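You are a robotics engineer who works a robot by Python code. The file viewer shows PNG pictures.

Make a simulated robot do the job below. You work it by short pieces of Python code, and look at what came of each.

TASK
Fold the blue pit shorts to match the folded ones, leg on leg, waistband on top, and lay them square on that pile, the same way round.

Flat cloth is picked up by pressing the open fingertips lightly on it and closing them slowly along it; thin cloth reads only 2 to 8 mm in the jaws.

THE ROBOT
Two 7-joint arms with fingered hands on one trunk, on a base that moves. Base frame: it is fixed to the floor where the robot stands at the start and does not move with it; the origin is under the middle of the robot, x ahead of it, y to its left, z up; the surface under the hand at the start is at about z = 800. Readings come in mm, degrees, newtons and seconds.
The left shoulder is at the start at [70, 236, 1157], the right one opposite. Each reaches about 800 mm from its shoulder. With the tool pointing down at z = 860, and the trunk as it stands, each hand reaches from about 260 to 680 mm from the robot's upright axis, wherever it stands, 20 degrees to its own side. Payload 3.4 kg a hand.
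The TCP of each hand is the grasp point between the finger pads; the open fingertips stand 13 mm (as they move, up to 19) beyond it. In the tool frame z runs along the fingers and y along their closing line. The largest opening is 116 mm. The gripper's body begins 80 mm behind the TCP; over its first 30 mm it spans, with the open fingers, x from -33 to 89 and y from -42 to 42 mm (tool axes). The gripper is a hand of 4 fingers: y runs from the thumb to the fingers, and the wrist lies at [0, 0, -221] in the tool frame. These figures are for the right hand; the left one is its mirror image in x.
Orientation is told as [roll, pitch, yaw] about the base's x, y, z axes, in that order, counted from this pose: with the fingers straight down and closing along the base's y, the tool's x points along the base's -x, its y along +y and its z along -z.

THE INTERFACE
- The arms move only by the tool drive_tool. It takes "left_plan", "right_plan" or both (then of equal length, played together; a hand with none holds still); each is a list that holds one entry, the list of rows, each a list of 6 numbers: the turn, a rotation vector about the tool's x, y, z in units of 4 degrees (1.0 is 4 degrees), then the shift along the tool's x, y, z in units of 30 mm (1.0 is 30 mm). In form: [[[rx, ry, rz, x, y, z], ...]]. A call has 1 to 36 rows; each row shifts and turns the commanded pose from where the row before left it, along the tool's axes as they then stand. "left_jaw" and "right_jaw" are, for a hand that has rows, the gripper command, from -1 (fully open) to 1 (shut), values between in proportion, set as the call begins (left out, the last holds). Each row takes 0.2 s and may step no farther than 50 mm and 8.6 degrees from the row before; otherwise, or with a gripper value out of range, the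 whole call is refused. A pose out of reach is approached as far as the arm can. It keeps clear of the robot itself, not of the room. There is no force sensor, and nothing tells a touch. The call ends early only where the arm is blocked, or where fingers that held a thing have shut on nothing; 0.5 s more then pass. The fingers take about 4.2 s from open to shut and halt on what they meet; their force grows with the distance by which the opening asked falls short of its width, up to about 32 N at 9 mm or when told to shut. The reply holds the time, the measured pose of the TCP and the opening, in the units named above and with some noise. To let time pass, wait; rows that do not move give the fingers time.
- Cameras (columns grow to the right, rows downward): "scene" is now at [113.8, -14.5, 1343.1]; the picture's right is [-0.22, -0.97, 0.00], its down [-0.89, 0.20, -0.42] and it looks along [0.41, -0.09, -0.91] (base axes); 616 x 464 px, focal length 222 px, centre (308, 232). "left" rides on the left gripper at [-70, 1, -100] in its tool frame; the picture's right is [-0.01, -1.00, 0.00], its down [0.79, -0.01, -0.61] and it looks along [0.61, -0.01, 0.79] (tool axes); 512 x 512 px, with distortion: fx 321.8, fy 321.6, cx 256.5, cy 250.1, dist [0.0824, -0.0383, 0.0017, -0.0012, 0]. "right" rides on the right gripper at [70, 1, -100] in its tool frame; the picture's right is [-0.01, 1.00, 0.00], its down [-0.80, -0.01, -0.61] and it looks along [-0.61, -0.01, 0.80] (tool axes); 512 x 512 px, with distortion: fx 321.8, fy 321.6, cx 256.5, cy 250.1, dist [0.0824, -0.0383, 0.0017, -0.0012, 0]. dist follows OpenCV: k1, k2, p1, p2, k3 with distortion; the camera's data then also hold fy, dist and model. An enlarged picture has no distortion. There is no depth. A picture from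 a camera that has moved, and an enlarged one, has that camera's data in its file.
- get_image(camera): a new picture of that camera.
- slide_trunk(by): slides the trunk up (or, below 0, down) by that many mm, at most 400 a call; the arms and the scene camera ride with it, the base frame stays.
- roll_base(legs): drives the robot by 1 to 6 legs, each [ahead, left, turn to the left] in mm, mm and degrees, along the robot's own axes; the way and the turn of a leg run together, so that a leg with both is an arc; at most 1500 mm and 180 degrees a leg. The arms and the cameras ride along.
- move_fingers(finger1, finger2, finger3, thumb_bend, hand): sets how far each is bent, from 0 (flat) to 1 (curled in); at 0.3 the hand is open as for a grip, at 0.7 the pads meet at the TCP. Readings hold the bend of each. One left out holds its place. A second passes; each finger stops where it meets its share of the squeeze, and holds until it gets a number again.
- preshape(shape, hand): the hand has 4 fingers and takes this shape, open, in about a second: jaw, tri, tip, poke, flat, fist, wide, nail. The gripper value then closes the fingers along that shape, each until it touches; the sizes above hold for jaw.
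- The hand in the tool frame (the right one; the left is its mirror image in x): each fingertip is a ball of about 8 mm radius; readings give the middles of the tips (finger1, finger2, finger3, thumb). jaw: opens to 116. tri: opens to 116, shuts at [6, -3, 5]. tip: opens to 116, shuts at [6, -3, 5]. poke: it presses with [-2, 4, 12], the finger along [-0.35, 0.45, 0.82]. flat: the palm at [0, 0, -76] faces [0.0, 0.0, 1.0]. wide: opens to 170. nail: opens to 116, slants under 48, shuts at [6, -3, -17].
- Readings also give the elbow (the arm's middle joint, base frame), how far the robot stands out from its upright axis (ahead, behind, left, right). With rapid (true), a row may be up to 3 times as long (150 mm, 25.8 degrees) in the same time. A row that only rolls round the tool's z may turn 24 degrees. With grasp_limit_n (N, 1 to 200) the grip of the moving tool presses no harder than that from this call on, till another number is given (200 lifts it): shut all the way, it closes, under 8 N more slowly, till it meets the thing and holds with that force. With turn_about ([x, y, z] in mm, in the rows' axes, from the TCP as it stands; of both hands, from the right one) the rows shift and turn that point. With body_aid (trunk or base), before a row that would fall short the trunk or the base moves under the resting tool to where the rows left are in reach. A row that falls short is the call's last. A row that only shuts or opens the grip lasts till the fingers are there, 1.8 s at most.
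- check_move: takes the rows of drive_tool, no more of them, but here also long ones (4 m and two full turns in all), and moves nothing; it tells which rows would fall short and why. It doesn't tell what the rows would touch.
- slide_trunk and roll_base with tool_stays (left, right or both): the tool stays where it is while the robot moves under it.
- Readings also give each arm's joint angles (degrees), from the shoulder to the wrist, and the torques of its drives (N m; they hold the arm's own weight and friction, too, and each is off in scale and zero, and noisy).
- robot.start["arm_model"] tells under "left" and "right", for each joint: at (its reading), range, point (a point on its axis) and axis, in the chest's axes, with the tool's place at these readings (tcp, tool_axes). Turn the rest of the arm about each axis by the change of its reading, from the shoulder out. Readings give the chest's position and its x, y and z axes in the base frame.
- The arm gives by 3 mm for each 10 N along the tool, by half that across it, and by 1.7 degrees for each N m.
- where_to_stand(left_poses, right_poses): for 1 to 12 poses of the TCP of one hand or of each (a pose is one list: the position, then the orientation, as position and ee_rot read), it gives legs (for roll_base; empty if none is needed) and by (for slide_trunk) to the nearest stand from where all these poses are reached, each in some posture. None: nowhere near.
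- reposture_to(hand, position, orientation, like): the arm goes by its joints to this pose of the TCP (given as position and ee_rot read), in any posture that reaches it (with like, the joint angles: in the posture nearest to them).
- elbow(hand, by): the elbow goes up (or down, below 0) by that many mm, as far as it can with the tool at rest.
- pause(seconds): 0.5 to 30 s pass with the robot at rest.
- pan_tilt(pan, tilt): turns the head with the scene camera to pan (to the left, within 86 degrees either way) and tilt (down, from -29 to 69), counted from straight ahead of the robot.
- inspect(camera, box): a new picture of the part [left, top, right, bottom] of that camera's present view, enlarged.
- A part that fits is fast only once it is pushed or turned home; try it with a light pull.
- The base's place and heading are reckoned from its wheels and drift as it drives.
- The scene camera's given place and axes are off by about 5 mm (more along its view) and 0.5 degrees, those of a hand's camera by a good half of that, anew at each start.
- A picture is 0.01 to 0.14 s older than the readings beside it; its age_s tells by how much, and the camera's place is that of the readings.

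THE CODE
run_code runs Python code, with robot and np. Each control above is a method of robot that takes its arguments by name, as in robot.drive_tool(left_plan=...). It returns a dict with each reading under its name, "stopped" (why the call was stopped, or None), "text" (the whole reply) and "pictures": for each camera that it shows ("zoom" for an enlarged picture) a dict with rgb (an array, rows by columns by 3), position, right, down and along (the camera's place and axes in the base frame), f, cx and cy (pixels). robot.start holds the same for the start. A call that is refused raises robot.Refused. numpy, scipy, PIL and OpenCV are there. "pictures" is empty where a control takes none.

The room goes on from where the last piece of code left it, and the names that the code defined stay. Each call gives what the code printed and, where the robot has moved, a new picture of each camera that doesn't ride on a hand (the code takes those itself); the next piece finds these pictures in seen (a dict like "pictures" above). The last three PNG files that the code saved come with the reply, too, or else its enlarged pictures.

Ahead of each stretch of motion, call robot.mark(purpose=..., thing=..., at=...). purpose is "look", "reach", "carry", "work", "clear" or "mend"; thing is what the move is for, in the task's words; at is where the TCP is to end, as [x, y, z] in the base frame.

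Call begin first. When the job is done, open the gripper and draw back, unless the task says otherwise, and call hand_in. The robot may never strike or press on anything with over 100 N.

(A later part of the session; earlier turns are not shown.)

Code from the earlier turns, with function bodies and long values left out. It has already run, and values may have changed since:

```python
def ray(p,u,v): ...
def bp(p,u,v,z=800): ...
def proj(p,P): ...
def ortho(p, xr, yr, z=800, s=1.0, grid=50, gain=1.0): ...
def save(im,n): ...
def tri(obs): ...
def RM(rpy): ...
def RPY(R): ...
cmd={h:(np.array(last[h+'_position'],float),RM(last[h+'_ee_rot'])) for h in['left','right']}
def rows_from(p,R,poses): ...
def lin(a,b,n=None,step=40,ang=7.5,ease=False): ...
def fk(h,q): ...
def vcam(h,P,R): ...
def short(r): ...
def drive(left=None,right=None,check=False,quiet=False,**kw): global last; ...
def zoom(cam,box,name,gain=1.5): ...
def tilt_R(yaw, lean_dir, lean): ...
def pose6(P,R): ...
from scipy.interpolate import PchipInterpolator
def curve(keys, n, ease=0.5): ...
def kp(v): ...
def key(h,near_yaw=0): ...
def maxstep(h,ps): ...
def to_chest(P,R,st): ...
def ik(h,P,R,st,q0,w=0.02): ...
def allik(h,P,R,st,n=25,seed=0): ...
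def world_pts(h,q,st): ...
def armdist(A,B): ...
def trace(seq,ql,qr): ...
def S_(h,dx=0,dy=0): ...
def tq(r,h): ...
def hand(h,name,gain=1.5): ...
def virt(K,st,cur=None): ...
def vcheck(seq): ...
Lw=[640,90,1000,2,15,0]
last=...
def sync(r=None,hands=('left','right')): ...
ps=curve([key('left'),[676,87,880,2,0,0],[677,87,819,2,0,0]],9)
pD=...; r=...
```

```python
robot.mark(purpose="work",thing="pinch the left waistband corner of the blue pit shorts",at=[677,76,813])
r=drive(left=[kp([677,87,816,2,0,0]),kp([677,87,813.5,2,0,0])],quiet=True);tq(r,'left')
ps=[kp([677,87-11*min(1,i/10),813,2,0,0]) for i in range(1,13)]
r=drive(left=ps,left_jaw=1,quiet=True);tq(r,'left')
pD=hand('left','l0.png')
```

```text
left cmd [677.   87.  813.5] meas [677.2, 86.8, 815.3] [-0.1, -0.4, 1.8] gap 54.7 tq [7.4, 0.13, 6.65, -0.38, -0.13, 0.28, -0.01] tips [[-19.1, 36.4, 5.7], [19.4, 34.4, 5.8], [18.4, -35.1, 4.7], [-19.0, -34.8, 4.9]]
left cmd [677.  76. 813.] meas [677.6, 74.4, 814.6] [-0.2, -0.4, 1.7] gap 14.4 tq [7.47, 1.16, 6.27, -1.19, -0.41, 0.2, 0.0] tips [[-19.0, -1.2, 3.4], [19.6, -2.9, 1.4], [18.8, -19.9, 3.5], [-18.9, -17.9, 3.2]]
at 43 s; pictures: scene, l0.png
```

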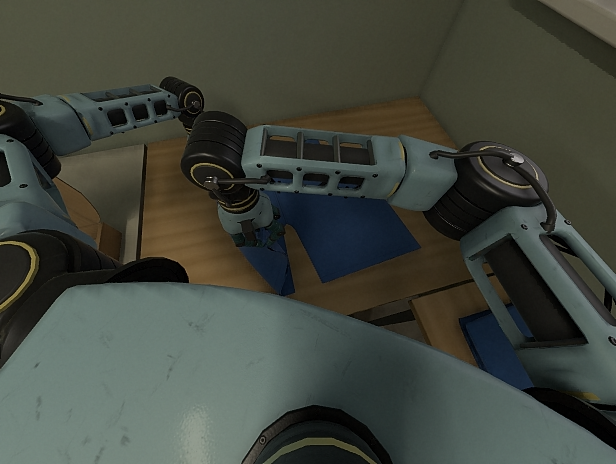

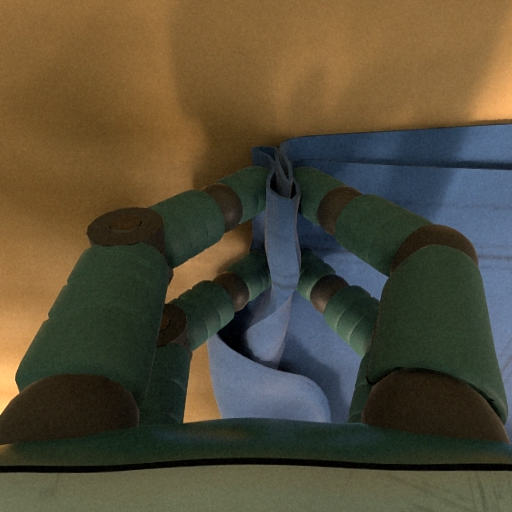

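```python
n=24
KL=[key('left'),[680,52,850,2,0,0],[684,-5,900,3,2,0],[688,-72,922,4,6,0],[694,-145,890,6,14,6],[698,-190,836,7,21,14]]
KR=[key('right',180),[318,-35,970,181,0,0],[292,-62,1008,182,0,0],[276,-115,1030,184,0,2],[281,-245,965,186,0,16],[288,-338,838,188,0,30]]
def curve2(KL,KR,n,ease=0.5):
    K=np.hstack([np.array(KL,float),np.array(KR,float)])
    D=np.diff(K,axis=0)
    d=np.max([np.linalg.norm(D[:,0:3],axis=1)/45,np.linalg.norm(D[:,3:6],axis=1)/8,np.linalg.norm(D[:,6:9],axis=1)/45,np.linalg.norm(D[:,9:12],axis=1)/8],axis=0)+1e-6
    s=np.r_[0,np.cumsum(d)]/d.sum()
    t=np.arange(1,n+1)/n;t=(1-ease)*t+ease*(0.5-0.5*np.cos(np.pi*t))
    V=PchipInterpolator(s,K)(t)
    return [kp(v[:6]) for v in V],[kp(v[6:]) for v in V]
pl,pr=curve2(KL,KR,n,0.7)
print([round(np.linalg.norm(a[0]-b[0])) for a,b in zip(pl,pr)],maxstep('left',pl),maxstep('right',pr))
r=drive(left=pl,right=pr,check=True)
if 'every row' in r['text']:
    robot.mark(purpose="work",thing="fold the blue pit shorts leg on leg",at=[288,-338,838])
    r=drive(left=pl,right=pr);tq(r,'left');tq(r,'right')
    pD=hand('left','l0.png');pB=hand('right','r0.png')
    z=zoom('scene',[230,100,470,300],'z1.png',1.8)
```

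```text
[373, 379, 386, 392, 398, 403, 408, 415, 423, 428, 429, 430, 430, 431, 431, 432, 432, 433, 433, 434, 434, 435, 435, 436] (np.float64(2.2), np.float64(29.3)) (np.float64(3.2), np.float64(31.3))
every row is in reach
left fingertips at the last pose, as now bent (base frame): [[716.0, -190.0, 841.0], [681.0, -195.0, 827.0], [685.0, -211.0, 823.0], [718.0, -207.0, 837.0]]
right fingertips at the last pose, as now bent (base frame): [[309.0, -349.0, 827.0], [272.0, -355.0, 825.0], [270.0, -343.0, 834.0], [306.0, -338.0, 836.0]]
t 48.7 stopped None
left [697.1, -192.6, 837.1] [11.9, -22.6, 4.5] gap 14.2 q [85.0, 11.7, -108.9, 43.7, -104.6, 77.3, -12.4]
right [287.4, -339.6, 837.1] [-29.9, 4.0, -172.9] gap 2.2 q [60.5, 52.7, -77.1, 106.4, -80.9, 75.4, -83.6]
base [29.5, -28.8, -32.7] chest [33.5, -32.4, 1156.1]
left cmd [ 698. -190.  836.] meas [697.1, -192.6, 837.1] [11.9, -22.6, 4.5] gap 14.2 tq [15.04, 1.15, 4.85, -3.85, -1.52, 0.12, 0.02] tips [[-19.0, -1.2, 3.4], [19.6, -2.9, 1.4], [18.8, -19.9, 3.5], [-18.9, -17.9, 3.2]]
right cmd [ 288. -338.  838.] meas [287.4, -339.6, 837.1] [-29.9, 4.0, -172.9] gap 2.2 tq [7.82, 2.36, 3.15, 0.7, 0.31, 0.52, 0.11] tips [[19.4, 17.8, 4.1], [-19.8, 18.6, 4.0], [-19.2, 3.6, 1.5], [18.4, 2.9, 1.7]]
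at 49 s; pictures: scene, l0.png, r0.png, z1.png
```

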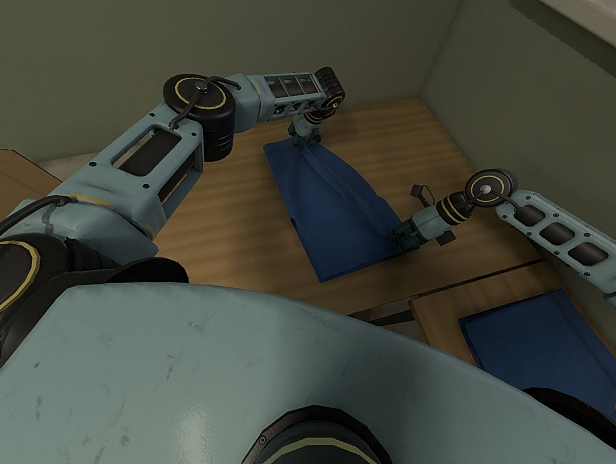

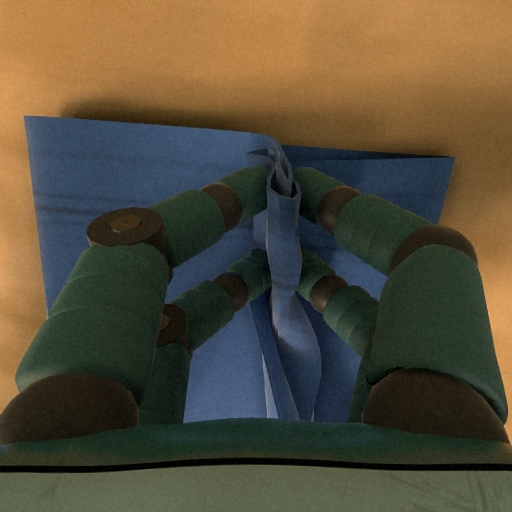

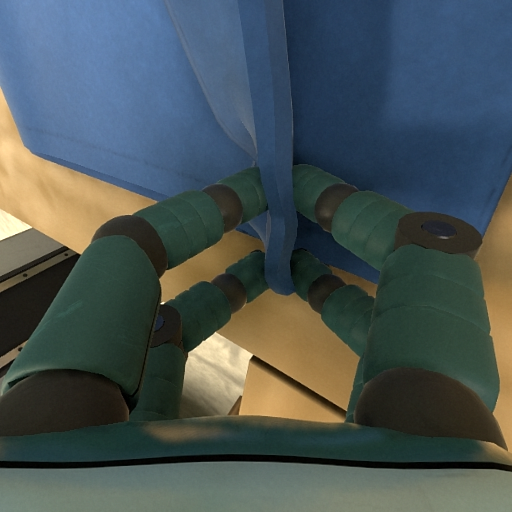

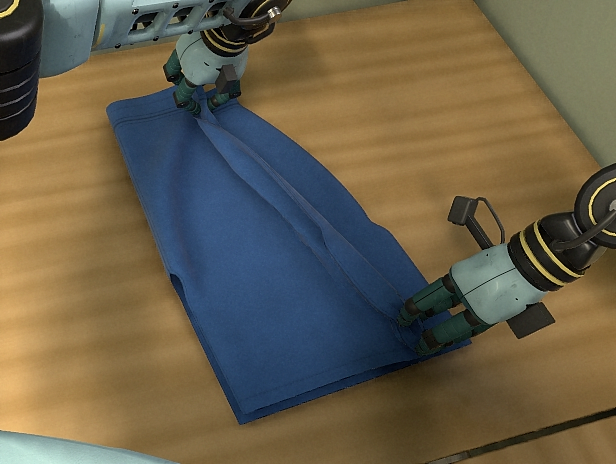

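```python
save(ortho(z,(180,800),(-480,0),z=806,s=1.5,grid=20,gain=1.8),'o1.png')
save(ortho(pB,(200,400),(-460,-100),z=806,s=2.4,grid=20,gain=1.6),'o2.png')
save(ortho(pD,(620,790),(-320,-40),z=808,s=3,grid=20,gain=1.5),'o3.png')
```

```text
at 49 s; pictures: o1.png, o2.png, o3.png
```

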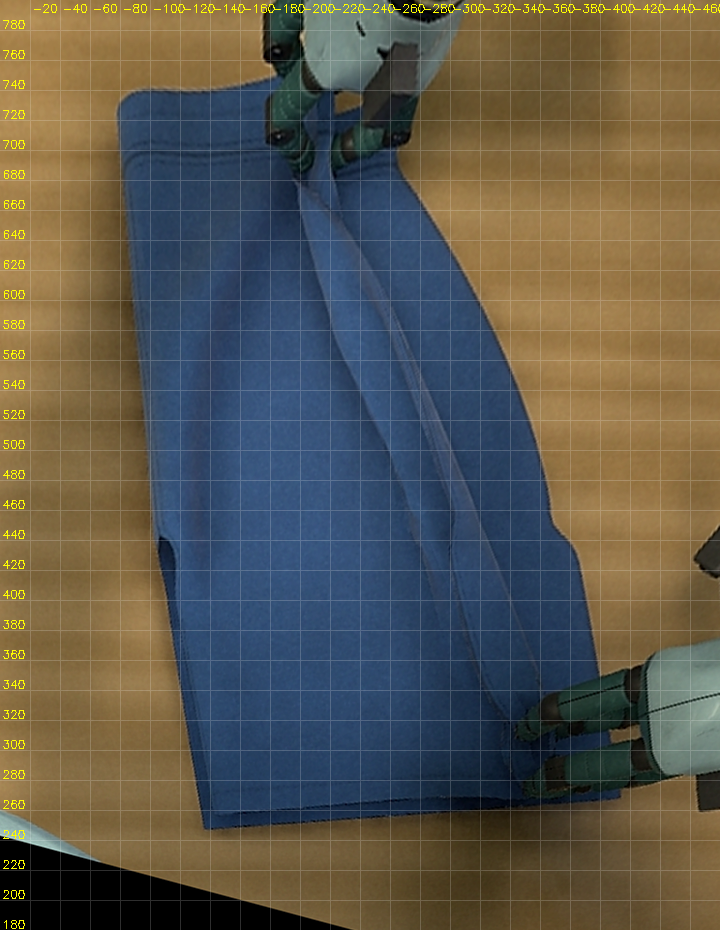

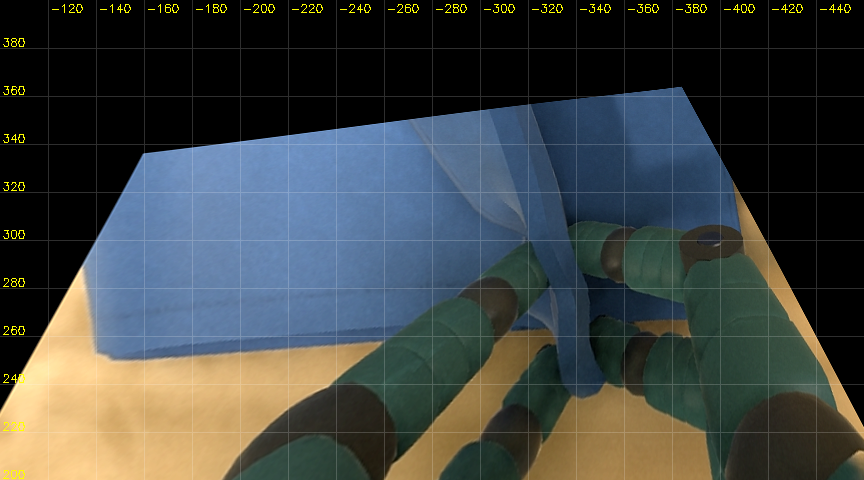

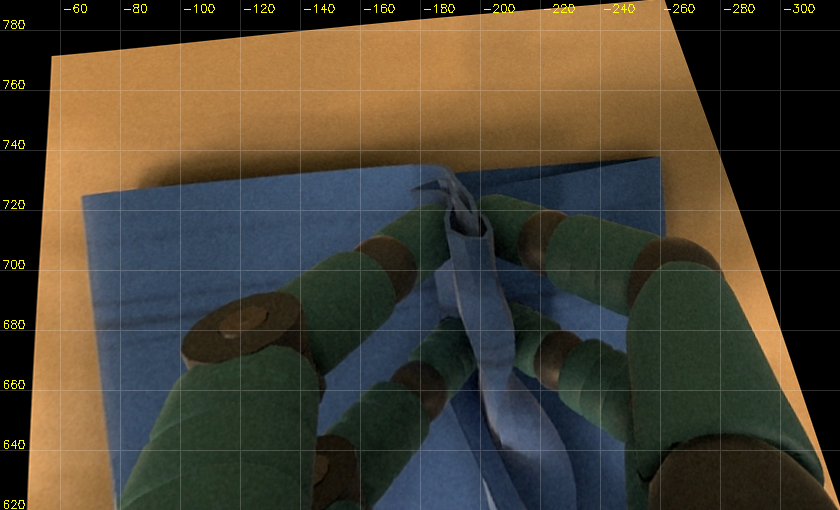

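```python
robot.mark(purpose="clear",thing="let go of the folded-over edge of the blue pit shorts",at=[285,-342,836])
pl,pr=curve2([key('left'),[697,-193,833,7,21,14]],[key('right',180),[285,-342,836,188,0,30]],3)
pl+= [pl[-1]]*6;pr+=[pr[-1]]*6
r=drive(left=pl,right=pr,left_jaw=0.05,right_jaw=0.05);tq(r,'left');tq(r,'right')
pD=hand('left','l0.png');pB=hand('right','r0.png')
z=zoom('scene',[230,100,470,300],'z1.png',1.8)
```

```text
t 51.5 stopped None
left [697.5, -194.4, 833.3] [11.9, -22.8, 4.5] gap 54.4 q [84.4, 10.8, -109.0, 42.1, -104.8, 76.9, -12.7]
right [284.7, -342.0, 835.8] [-29.9, 3.8, -173.0] gap 55.4 q [60.3, 53.2, -77.2, 106.5, -80.8, 75.4, -83.9]
base [29.5, -28.8, -32.7] chest [33.7, -32.4, 1156.1]
left cmd [ 697. -193.  833.] meas [697.5, -194.4, 833.3] [11.9, -22.8, 4.5] gap 54.4 tq [14.56, -0.62, 5.48, -1.9, -0.52, 0.27, 0.02] tips [[-19.0, 36.3, 4.9], [18.9, 34.9, 5.3], [18.9, -35.2, 4.4], [-17.7, -35.5, 5.7]]
right cmd [ 285. -342.  836.] meas [284.7, -342.0, 835.8] [-29.9, 3.8, -173.0] gap 55.4 tq [8.63, 1.35, 4.07, 1.2, 0.41, -0.24, 0.12] tips [[19.0, 36.4, 4.2], [-18.9, 36.0, 4.4], [-19.4, -36.4, 4.7], [17.8, -36.4, 4.5]]
at 52 s; pictures: scene, l0.png, r0.png, z1.png
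```

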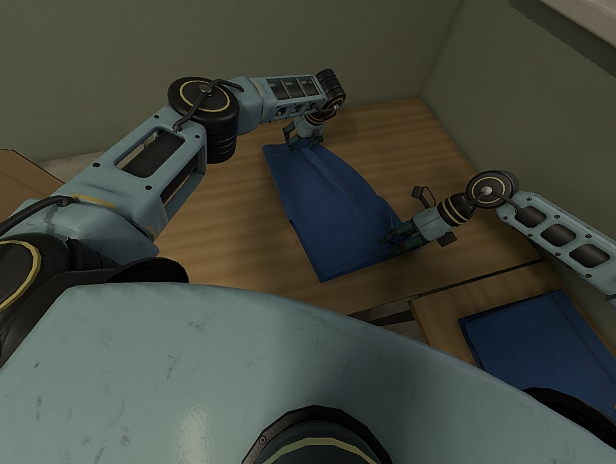

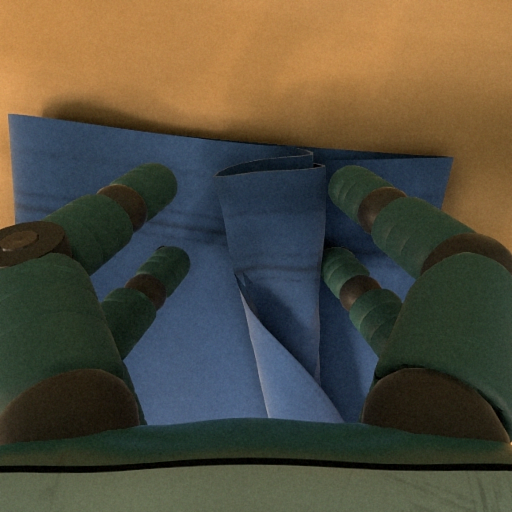

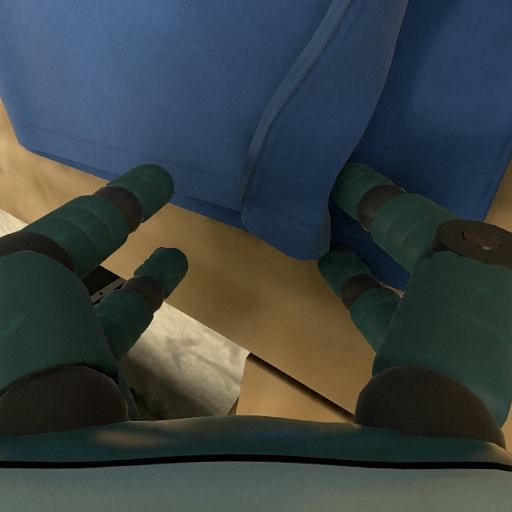

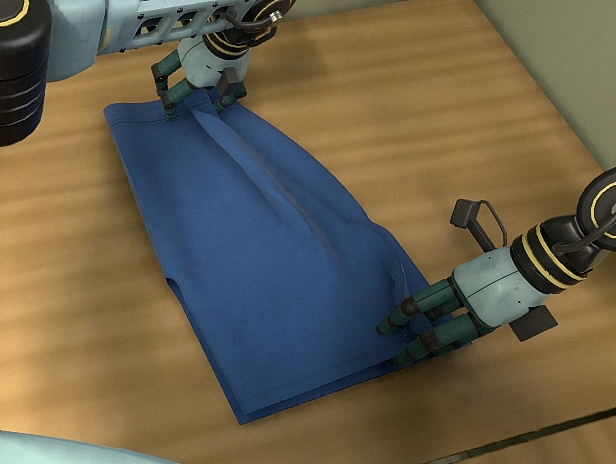

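```python
pl,pr=curve2([key('left'),[697,-240,836,7,22,2],[697,-285,843,7,23,-10],[685,-305,875,7,23,-14]],[key('right',180),[285,-385,835,188,0,18],[286,-430,835,188,0,8],[295,-455,870,185,0,4]],12)
r=drive(left=pl,right=pr,check=True)
if 'every row' in r['text']:
    robot.mark(purpose="clear",thing="stroke the edge of the blue pit shorts flat and draw back",at=[295,-455,870])
    r=drive(left=pl,right=pr)
    pD=hand('left','l0.png');pB=hand('right','r0.png')
    z=zoom('scene',[230,100,470,300],'z1.png',1.8)
```

```text
every row is in reach
left fingertips at the last pose, as now bent (base frame): [[702.0, -270.0, 868.0], [667.0, -277.0, 854.0], [671.0, -344.0, 874.0], [705.0, -338.0, 887.0]]
right fingertips at the last pose, as now bent (base frame): [[317.0, -489.0, 864.0], [279.0, -492.0, 862.0], [273.0, -421.0, 867.0], [310.0, -417.0, 868.0]]
t 54.8 stopped None
left [684.7, -305.8, 875.1] [-17.3, -20.9, 10.2] gap 54.5 q [86.4, 14.6, -101.1, 51.9, -105.0, 58.4, -5.4]
right [295.0, -454.7, 869.8] [-4.1, 0.3, -175.0] gap 55.4 q [71.2, 54.5, -78.6, 106.2, -97.7, 87.8, -77.3]
base [29.5, -28.8, -32.7] chest [33.7, -32.5, 1156.1]
at 55 s; pictures: scene, l0.png, r0.png, z1.png
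```

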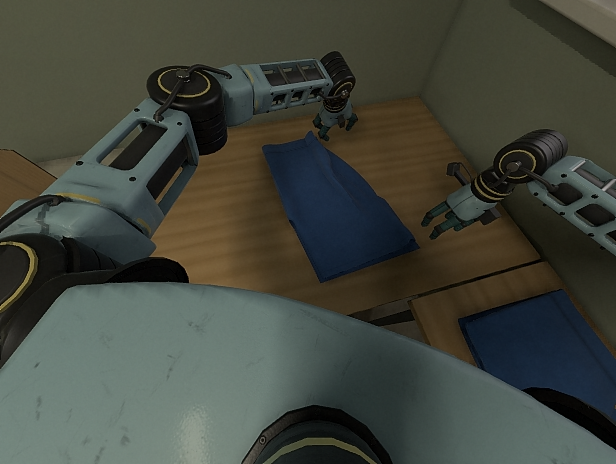

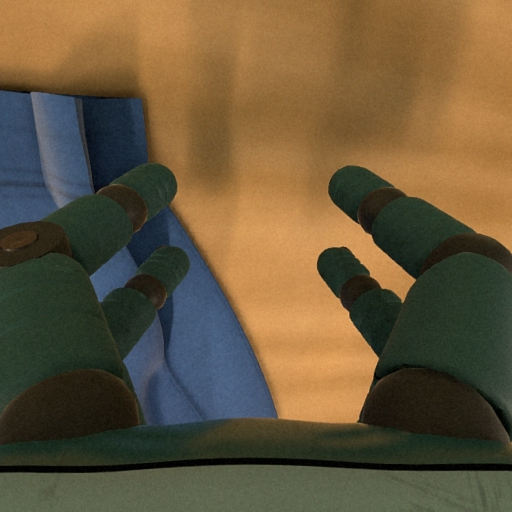

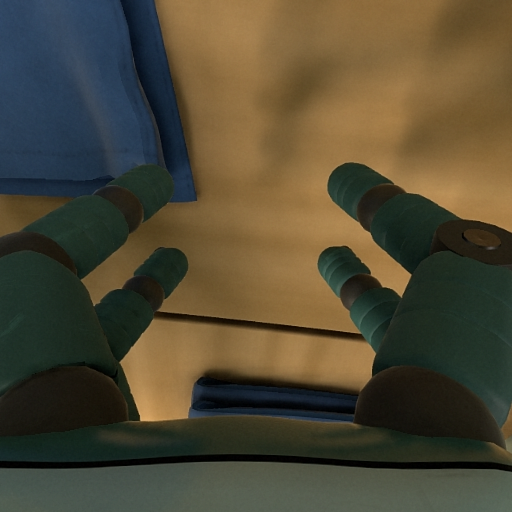

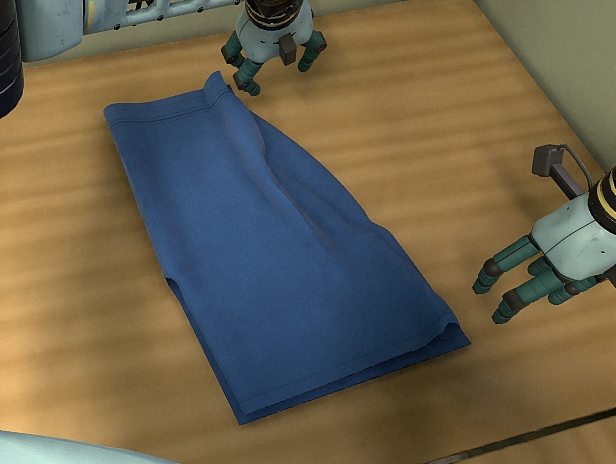

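```python
import time
time.sleep(2)
z=zoom('scene',[250,120,430,300],'z1.png',1.9)
save(ortho(z,(200,800),(-480,0),z=806,s=1.5,grid=20,gain=1.8),'o1.png')
z2=zoom('left',[0,60,280,430],'z2.png',1.6)
```

```text
at 55 s; pictures: z1.png, o1.png, z2.png
```

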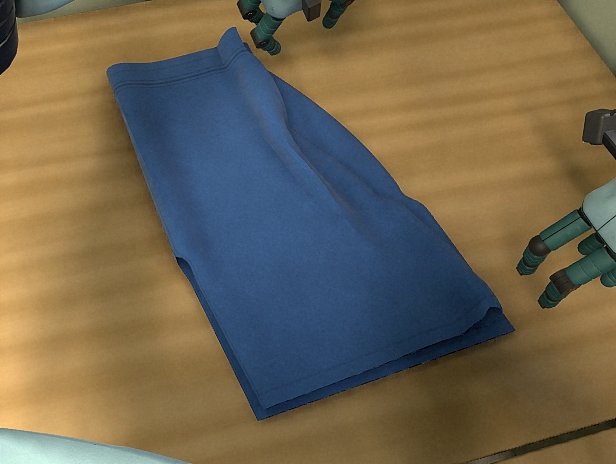

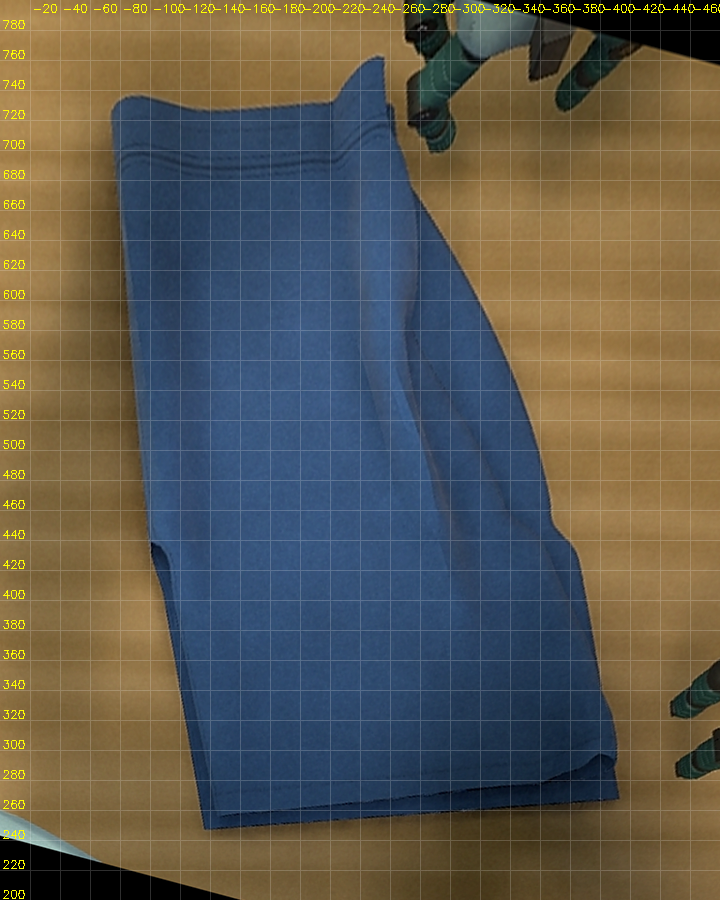

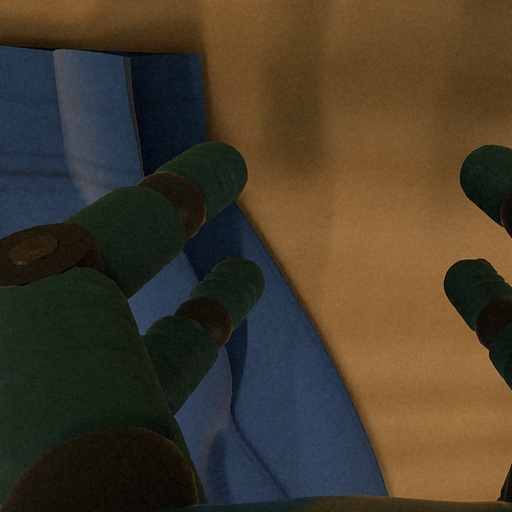

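```python
def zoomavg(cam,box,name,n=3,lo=None):
    ims=[]
    for i in range(n):
        z=robot.inspect(camera=cam,box=box)['pictures']['zoom'];ims.append(z['rgb'].astype(float))
    a=np.mean(ims,0);z=dict(z);z['rgb']=a.astype(np.uint8)
    b=a[...,2];m=(a[...,2]>a[...,0]*1.3)
    l,hh=np.percentile(b[m],[1,99.5]) if m.sum()>100 else (0,255)
    out=np.clip((a-l*0.6)/(hh-l*0.6)*235,0,255).astype(np.uint8)
    if name: save(out,name)
    return z
z=zoomavg('scene',[295,125,405,235],'z1.png')
z2=zoomavg('left',[60,220,300,430],'z2.png')
z3=zoomavg('right',[0,0,230,230],'z3.png')
```

```text
at 55 s; pictures: z1.png, z2.png, z3.png
```

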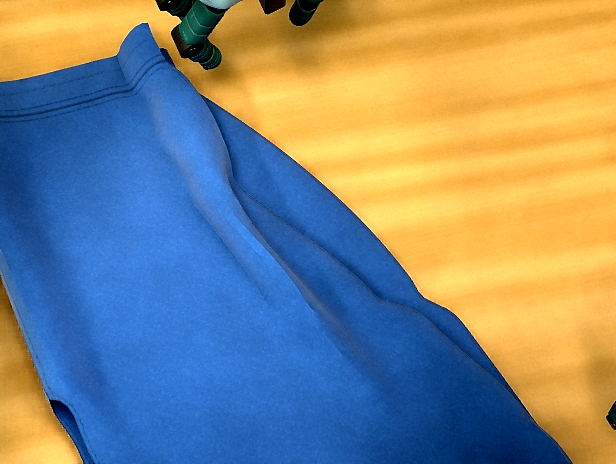

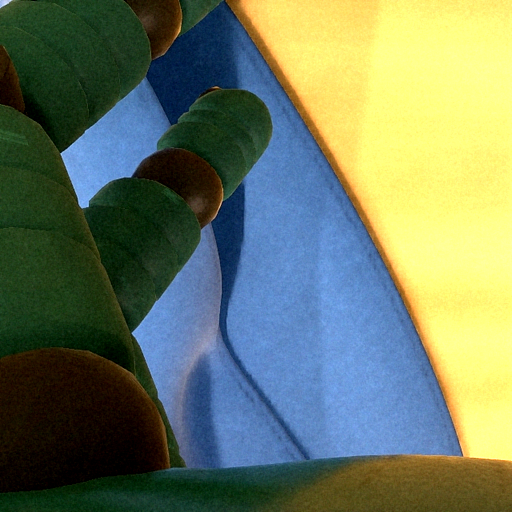

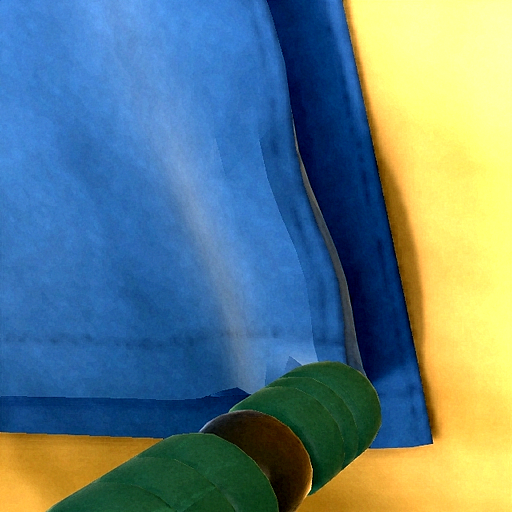

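```python
print('apex',tri([(z,232,182),(z2,222,338)]))
print('corner',tri([(z,145,24),(pD,77,97)]))
print('curl base',tri([(z,117,55),(pD,31,92)]))
print('top edge',[bp(z,u,v,806)[:2] for u,v in[(240,190),(280,218),(330,255),(382,298),(420,308),(470,355),(520,400)]])
print('low edge',[bp(z,u,v,802)[:2] for u,v in[(205,95),(260,135),(320,185),(380,245),(418,292),(452,311),(520,398)]])
print('ridge',[bp(z,u,v,zz)[:2] for u,v,zz in[(225,195,828),(265,250,826),(310,305,818),(350,355,812),(385,395,808)]])
print('inner foot',[bp(z,u,v,806)[:2] for u,v in[(145,100),(160,155),(190,205),(230,255),(270,303)]])
print('top edge L',[bp(pD,0,0,806)[:0] for _ in []],[bp(z2,u,v,806)[:2] for u,v in[(225,345),(265,405),(308,458)]],[bp(z2,u,v,802)[:2] for u,v in[(225,0),(330,160),(400,290),(462,452)]])
```

```text
apex (array([ 586.7, -274.7,  801. ]), [array([ 1.1, -0.1]), array([-2.7, -0.5])])
corner (array([ 729.8, -242.9,  833.6]), [array([-2.8, -0.9]), array([6.4, 3.9])])
curl base (array([ 732.5, -220.5,  807.3]), [array([-3. , -1.3]), array([6.8, 4.1])])
top edge [array([ 573.8, -275.4]), array([ 541.4, -295.5]), array([ 500.8, -319. ]), array([ 456.8, -341. ]), array([ 442.3, -363.1]), array([ 398.3, -380.9]), array([ 358. , -398.4])]
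low edge [array([ 675.7, -279.8]), array([ 624.7, -308.4]), array([ 566.2, -335.9]), array([ 502.6, -358.6]), array([ 457.4, -369.1]), array([ 436.5, -385.7]), array([ 361. , -401.4])]
ridge [array([ 554.3, -255.7]), array([ 502.8, -268.4]), array([ 456.9, -286. ]), array([ 416. , -300.6]), array([ 383.4, -313.5])]
inner foot [array([ 678.8, -231.5]), array([ 621.7, -227.6]), array([ 569.9, -235.8]), array([ 519.2, -250.4]), array([ 472.9, -264.7])]
top edge L [] [array([ 587.3, -276.2]), array([ 565.4, -287.9]), array([ 543.9, -301.6])] [array([ 686. , -275.5]), array([ 641.5, -304.8]), array([ 598. , -328.7]), array([ 533.3, -355.6])]
at 55 s; pictures: none, as the robot has not moved
```

```python
ps=curve([key('left'),[580,-280,880,10,10,-5],[512,-267,855,12,0,0],[505,-266,819,12,0,0]],11)
r=drive(left=ps,check=True)
if 'every row' in r['text']:
    robot.mark(purpose="mend",thing="smooth the pleat in the top layer of the blue pit shorts",at=[509,-296,816])
    r=drive(left=ps,quiet=True);tq(r,'left')
    pD=hand('left','l0.png')
    z=zoomavg('scene',[250,120,430,300],'z1.png',n=1)
```

```text
every row is in reach
left fingertips at the last pose, as now bent (base frame): [[516.0, -228.0, 814.0], [479.0, -236.0, 814.0], [493.0, -305.0, 814.0], [530.0, -298.0, 814.0]]
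left cmd [ 505. -266.  819.] meas [504.6, -267.1, 819.0] [0.2, -0.3, 12.2] gap 54.5 tq [12.16, -0.38, 7.24, -0.41, -0.15, 0.17, 0.01] tips [[-19.0, 36.3, 4.9], [18.9, 35.8, 4.8], [18.9, -35.2, 4.4], [-17.7, -35.5, 5.7]]
at 58 s; pictures: scene, l0.png, z1.png
```

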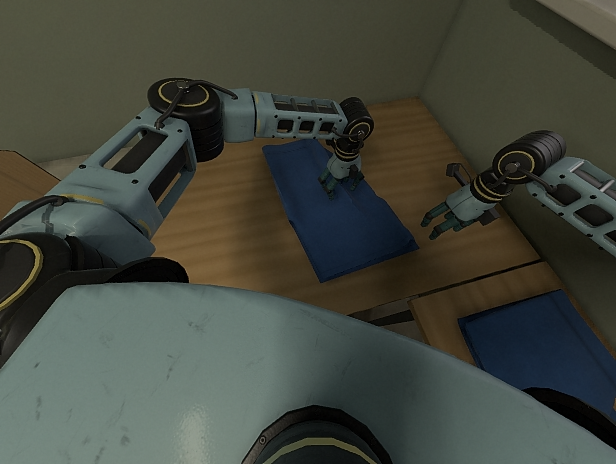

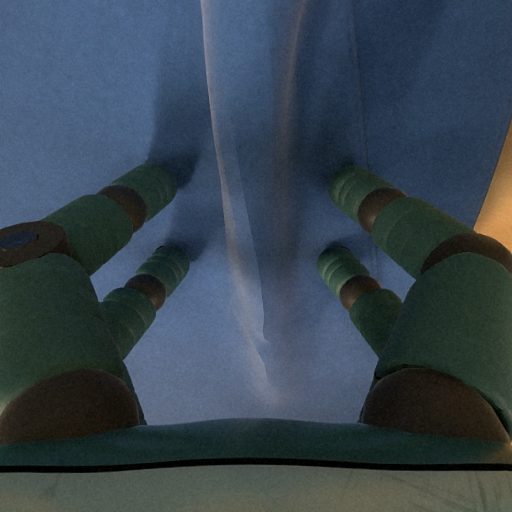

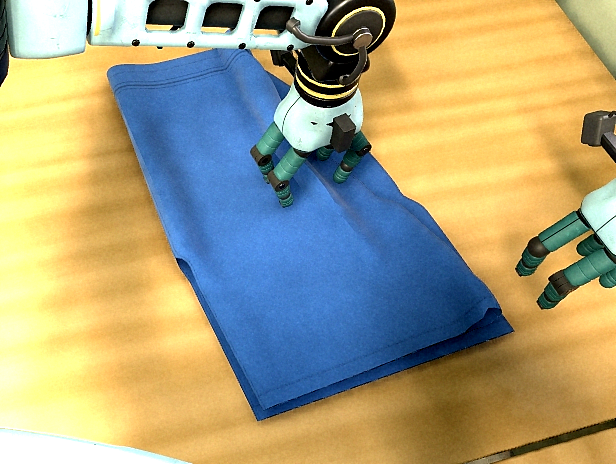

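```python
r=drive(left=[kp([505,-265,815.7,12,0,0])],quiet=True);tq(r,'left')
ps=[kp([505+2*i/11,-265-27*i/11,815.7,12-4*i/11,0,0]) for i in range(1,12)]
r=drive(left=ps,left_jaw=-0.85,quiet=True);tq(r,'left')
pD=hand('left','l0.png')
z=zoomavg('scene',[250,120,430,300],'z1.png',n=2)
```

```text
left cmd [ 505.  -265.   815.7] meas [504.6, -266.4, 817.3] [0.1, -0.3, 12.2] gap 54.7 tq [10.23, -0.52, 5.95, -0.74, -0.02, 0.43, -0.05] tips [[-19.9, 35.6, 4.8], [19.0, 33.9, 4.6], [19.5, -35.3, 5.4], [-17.7, -35.5, 5.7]]
left cmd [ 507.  -292.   815.7] meas [506.9, -292.5, 817.0] [0.4, 0.1, 8.4] gap 32.0 tq [11.95, -2.01, 6.93, -0.99, -0.19, -0.53, -0.05] tips [[-18.6, 24.8, 5.6], [19.1, 25.1, 5.5], [19.1, -23.4, 5.1], [-19.1, -23.4, 4.5]]
at 62 s; pictures: scene, l0.png, z1.png
```

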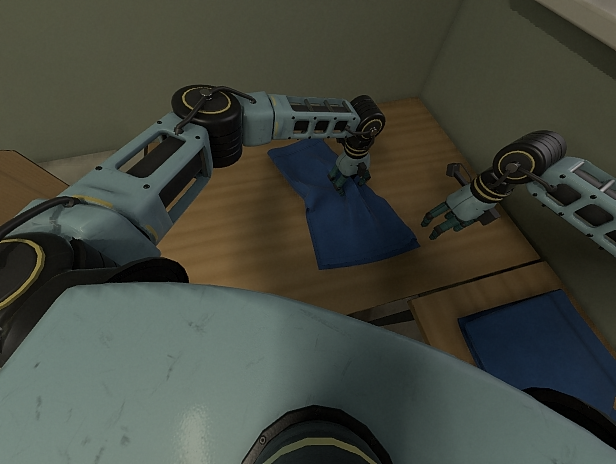

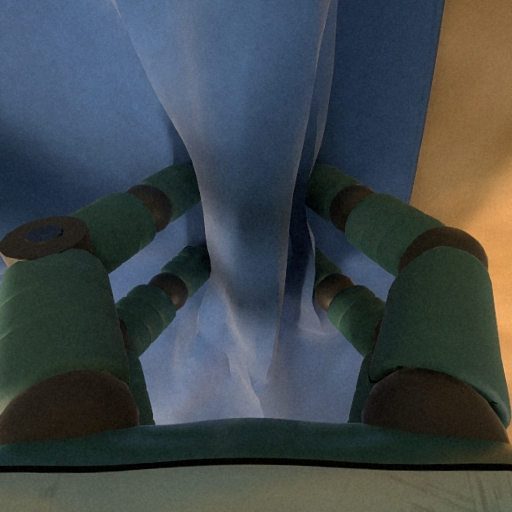

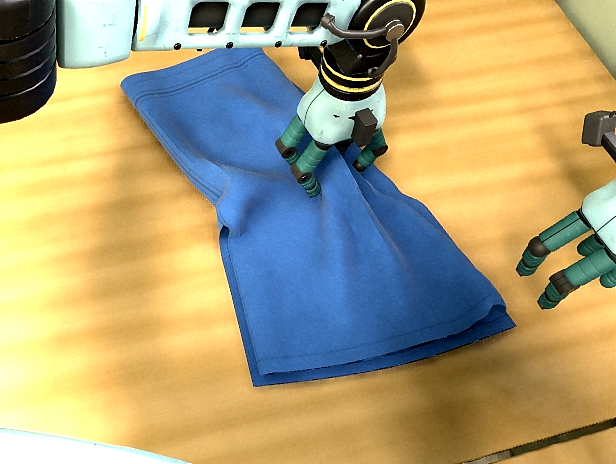

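```python
print(r['text'])
g=robot.get_image(camera='left');print(g['text'])
save(ortho(z,(200,800),(-480,0),z=806,s=1.5,grid=20,gain=1.8),'o1.png')
```

```text
t: 61.5
left_position: [506.9, -292.5, 817.0]
left_ee_rot: [0.4, 0.1, 8.4]
left_finger_gap: 32.0
left_shape: jaw
left_bend: [0.58, 0.58, 0.6, 0.59]
left_fingertips: [[-18.6, 24.8, 5.6], [19.1, 25.1, 5.5], [19.1, -23.4, 5.1], [-19.1, -23.4, 4.5]]
left_joint angles: [82.0, 9.8, -100.6, 61.8, -91.3, 76.1, 4.2]
left_joint torques: [11.95, -2.01, 6.93, -0.99, -0.19, -0.53, -0.05]
left_elbow: [456.0, -1.0, 1115.0]
right_position: [294.4, -455.1, 870.0]
right_ee_rot: [-4.1, 0.3, -175.0]
right_finger_gap: 55.4
right_shape: jaw
right_bend: [0.51, 0.51, 0.51, 0.51]
right_fingertips: [[19.0, 36.4, 4.2], [-18.9, 36.0, 4.4], [-19.4, -36.4, 4.7], [17.8, -36.4, 4.5]]
right_joint angles: [71.0, 54.5, -78.8, 105.9, -97.9, 87.6, -77.6]
right_joint torques: [9.8, 1.24, 4.23, 0.55, 0.11, -0.12, 0.11]
right_elbow: [-5.0, -534.0, 1104.0]
left joints allow a turn about the tool's z of: [170.0, -170.0]
trunk travel left (down, up): [-663.0, 277.0]
robot x, y, heading: [29.6, -28.9, -32.7]
stands out: [620.0, 260.0, 320.0, 510.0]
chest position: [32.7, -32.1, 1158.2]
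chest axes: [[0.8397, -0.5431, -0.0024], [0.5431, 0.8397, 0.0007], [0.0016, -0.0019, 1.0]]
head pan, tilt: [18.0, 64.1]
taken
at 62 s; pictures: o1.png
```

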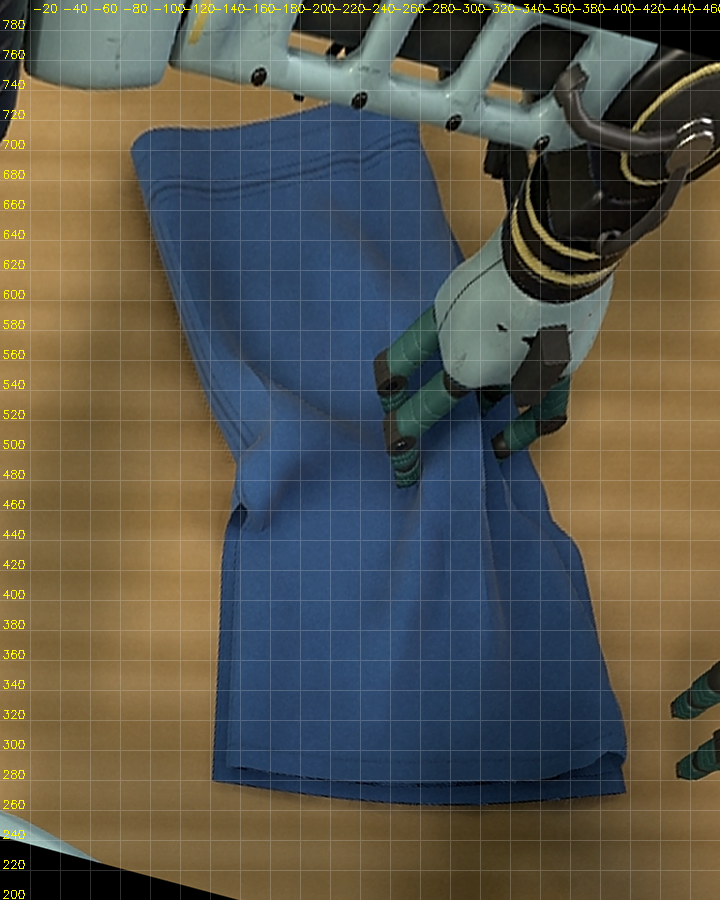

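```python
g=robot.get_image(camera='left')
print(g.keys(), g['text'])
save(np.hstack([np.clip(pD['rgb']*1.5,0,255).astype(np.uint8),np.clip(g['pictures']['left']['rgb']*1.5,0,255).astype(np.uint8)]),'l1.png')
z=zoomavg('scene',[295,135,405,245],'z1.png',n=2)
```

```text
dict_keys(['stopped', 'text', 'taken', 'pictures']) taken
at 62 s; pictures: l1.png, z1.png
```

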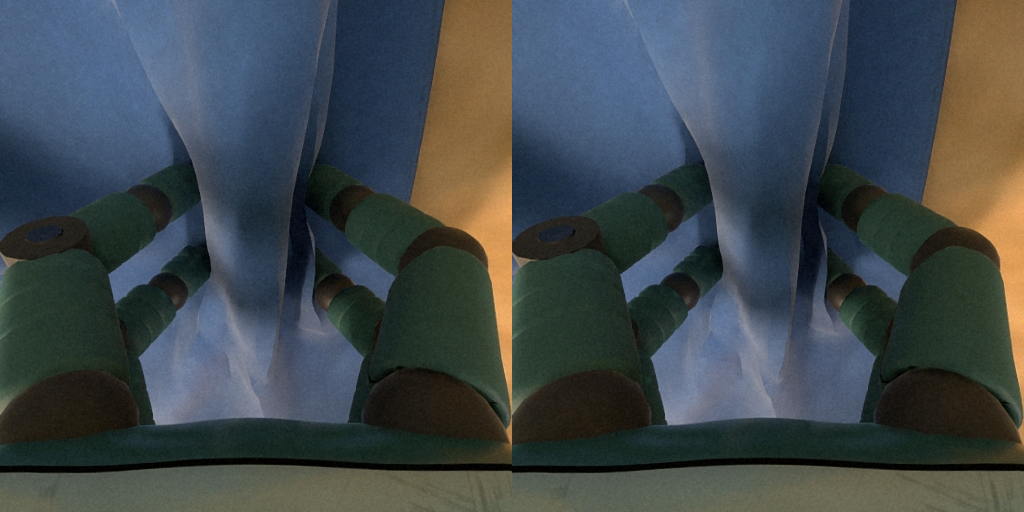

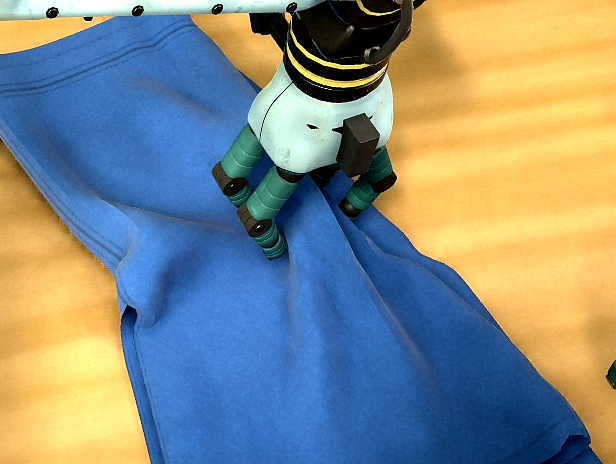

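```python
robot.mark(purpose="mend",thing="free the bunched cloth of the blue pit shorts",at=[506,-280,820])
ps=[kp([507,-292,818.5,8,0,0])]+[kp([507-i/10,-292+12*i/10,818.8,8,0,0]) for i in range(1,11)]
r=drive(left=ps,left_jaw=-0.85,quiet=True);tq(r,'left')
pD=hand('left','l0.png')
z=zoomavg('scene',[250,120,430,300],'z1.png',n=2)
```

```text
left cmd [ 506.  -280.   818.8] meas [506.4, -281.6, 819.2] [0.2, 0.1, 8.0] gap 29.7 tq [13.52, -0.24, 7.1, -0.32, -0.21, 0.3, -0.05] tips [[-19.5, 23.1, 3.9], [18.6, 23.7, 4.5], [19.1, -23.4, 5.1], [-19.1, -23.4, 4.5]]
at 64 s; pictures: scene, l0.png, z1.png
```

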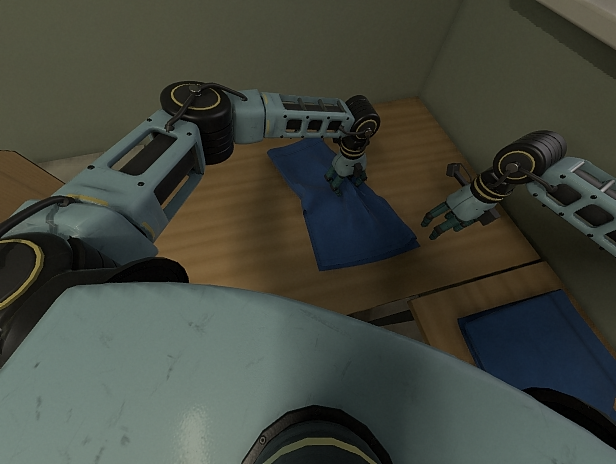

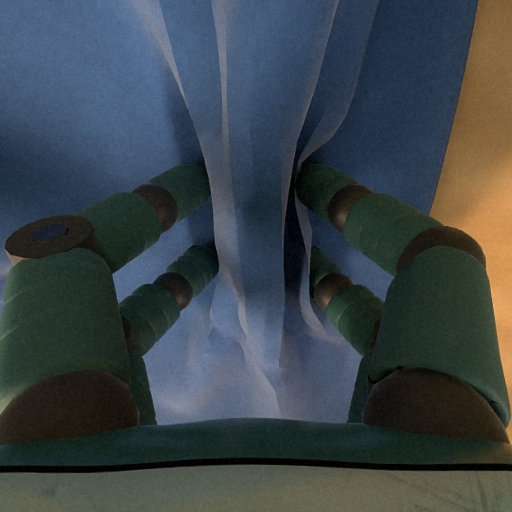

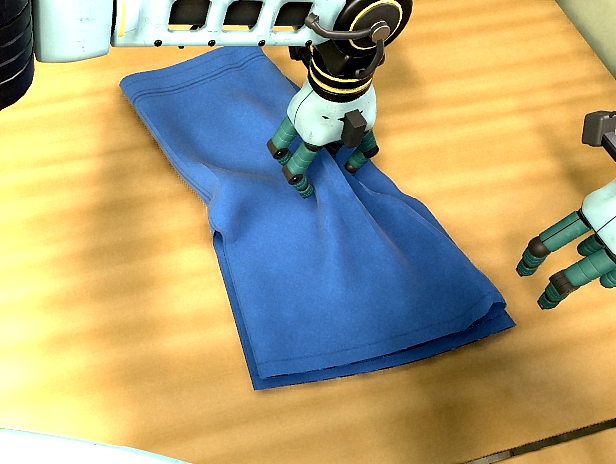

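```python
print(r['text'])
ps=curve([key('left'),[506,-278,835,8,0,0],[500,-262,875,15,0,0]],7)
r=drive(left=ps,left_jaw=0.0,quiet=True);tq(r,'left');print(r['left_bend'])
pD=hand('left','l0.png')
z=zoomavg('scene',[250,120,430,300],'z1.png',n=2)
```

```text
t: 64.1
left_position: [506.4, -281.6, 819.2]
left_ee_rot: [0.2, 0.1, 8.0]
left_finger_gap: 29.7
left_shape: jaw
left_bend: [0.6, 0.6, 0.6, 0.6]
left_fingertips: [[-19.5, 23.1, 3.9], [18.6, 23.7, 4.5], [19.1, -23.4, 5.1], [-19.1, -23.4, 4.5]]
left_joint angles: [82.6, 13.1, -100.8, 66.8, -91.8, 75.8, 5.5]
left_joint torques: [13.52, -0.24, 7.1, -0.32, -0.21, 0.3, -0.05]
left_elbow: [463.0, 13.0, 1118.0]
right_position: [294.5, -455.4, 869.8]
right_ee_rot: [-4.1, 0.3, -175.0]
right_finger_gap: 55.4
right_shape: jaw
right_bend: [0.51, 0.51, 0.51, 0.51]
right_fingertips: [[19.0, 36.4, 4.2], [-18.9, 36.0, 4.4], [-19.4, -36.4, 4.7], [17.8, -36.4, 4.5]]
right_joint angles: [71.0, 54.5, -78.7, 106.0, -97.9, 87.6, -77.5]
right_joint torques: [9.74, 1.33, 4.26, 0.37, 0.08, -0.11, 0.09]
right_elbow: [-5.0, -534.0, 1104.0]
left joints allow a turn about the tool's z of: [170.0, -160.0]
trunk travel left (down, up): [-663.0, 277.0]
robot x, y, heading: [29.5, -28.8, -32.7]
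stands out: [620.0, 260.0, 340.0, 510.0]
chest position: [33.4, -32.7, 1158.1]
chest axes: [[0.8396, -0.5431, -0.0032], [0.5431, 0.8396, 0.0009], [0.0022, -0.0025, 1.0]]
head pan, tilt: [18.0, 64.1]
left cmd [ 500. -262.  875.] meas [499.8, -262.9, 875.1] [-0.1, -0.2, 14.9] gap 57.4 tq [13.45, -0.39, 8.15, -0.51, -0.08, 0.23, -0.03] tips [[-19.5, 37.3, 3.8], [18.8, 37.1, 5.4], [18.8, -35.5, 4.5], [-19.0, -37.3, 5.2]]
[0.5, 0.5, 0.5, 0.5]
at 66 s; pictures: scene, l0.png, z1.png
```

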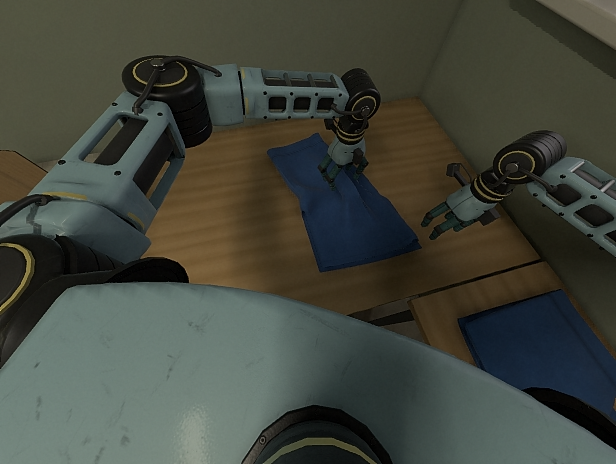

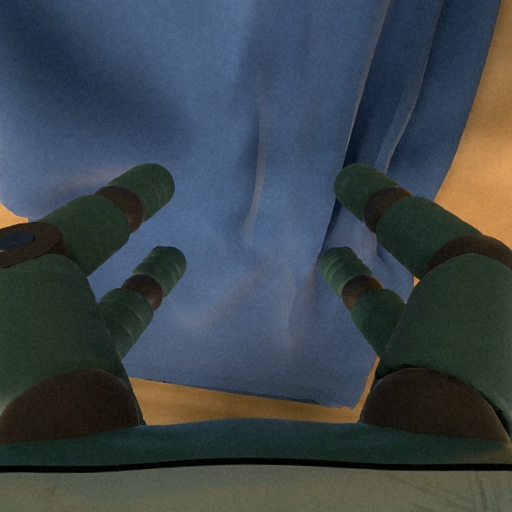

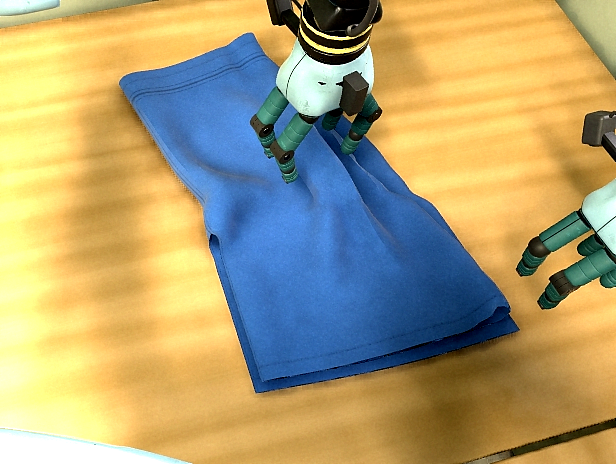

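```python
z=zoomavg('scene',[260,125,430,285],'z1.png',n=4)
def enh(im):
    a=im.astype(float);m=(a[...,2]>a[...,0]*1.3)&(a[...,2]>a[...,1]*1.1)
    l,hh=np.percentile(a[...,2][m],[1,99.5])
    return np.clip((a-l*0.55)/(hh-l*0.55)*240,0,255).astype(np.uint8)
def orthoE(p,*a,**k):
    q=dict(p);q['rgb']=enh(p['rgb']);return ortho(q,*a,**k)
save(orthoE(z,(220,780),(-460,-20),z=806,s=1.7,grid=20),'o1.png')
save(orthoE(pD,(250,580),(-440,-100),z=808,s=2.6,grid=20),'o2.png')
```

```text
at 66 s; pictures: z1.png, o1.png, o2.png
```

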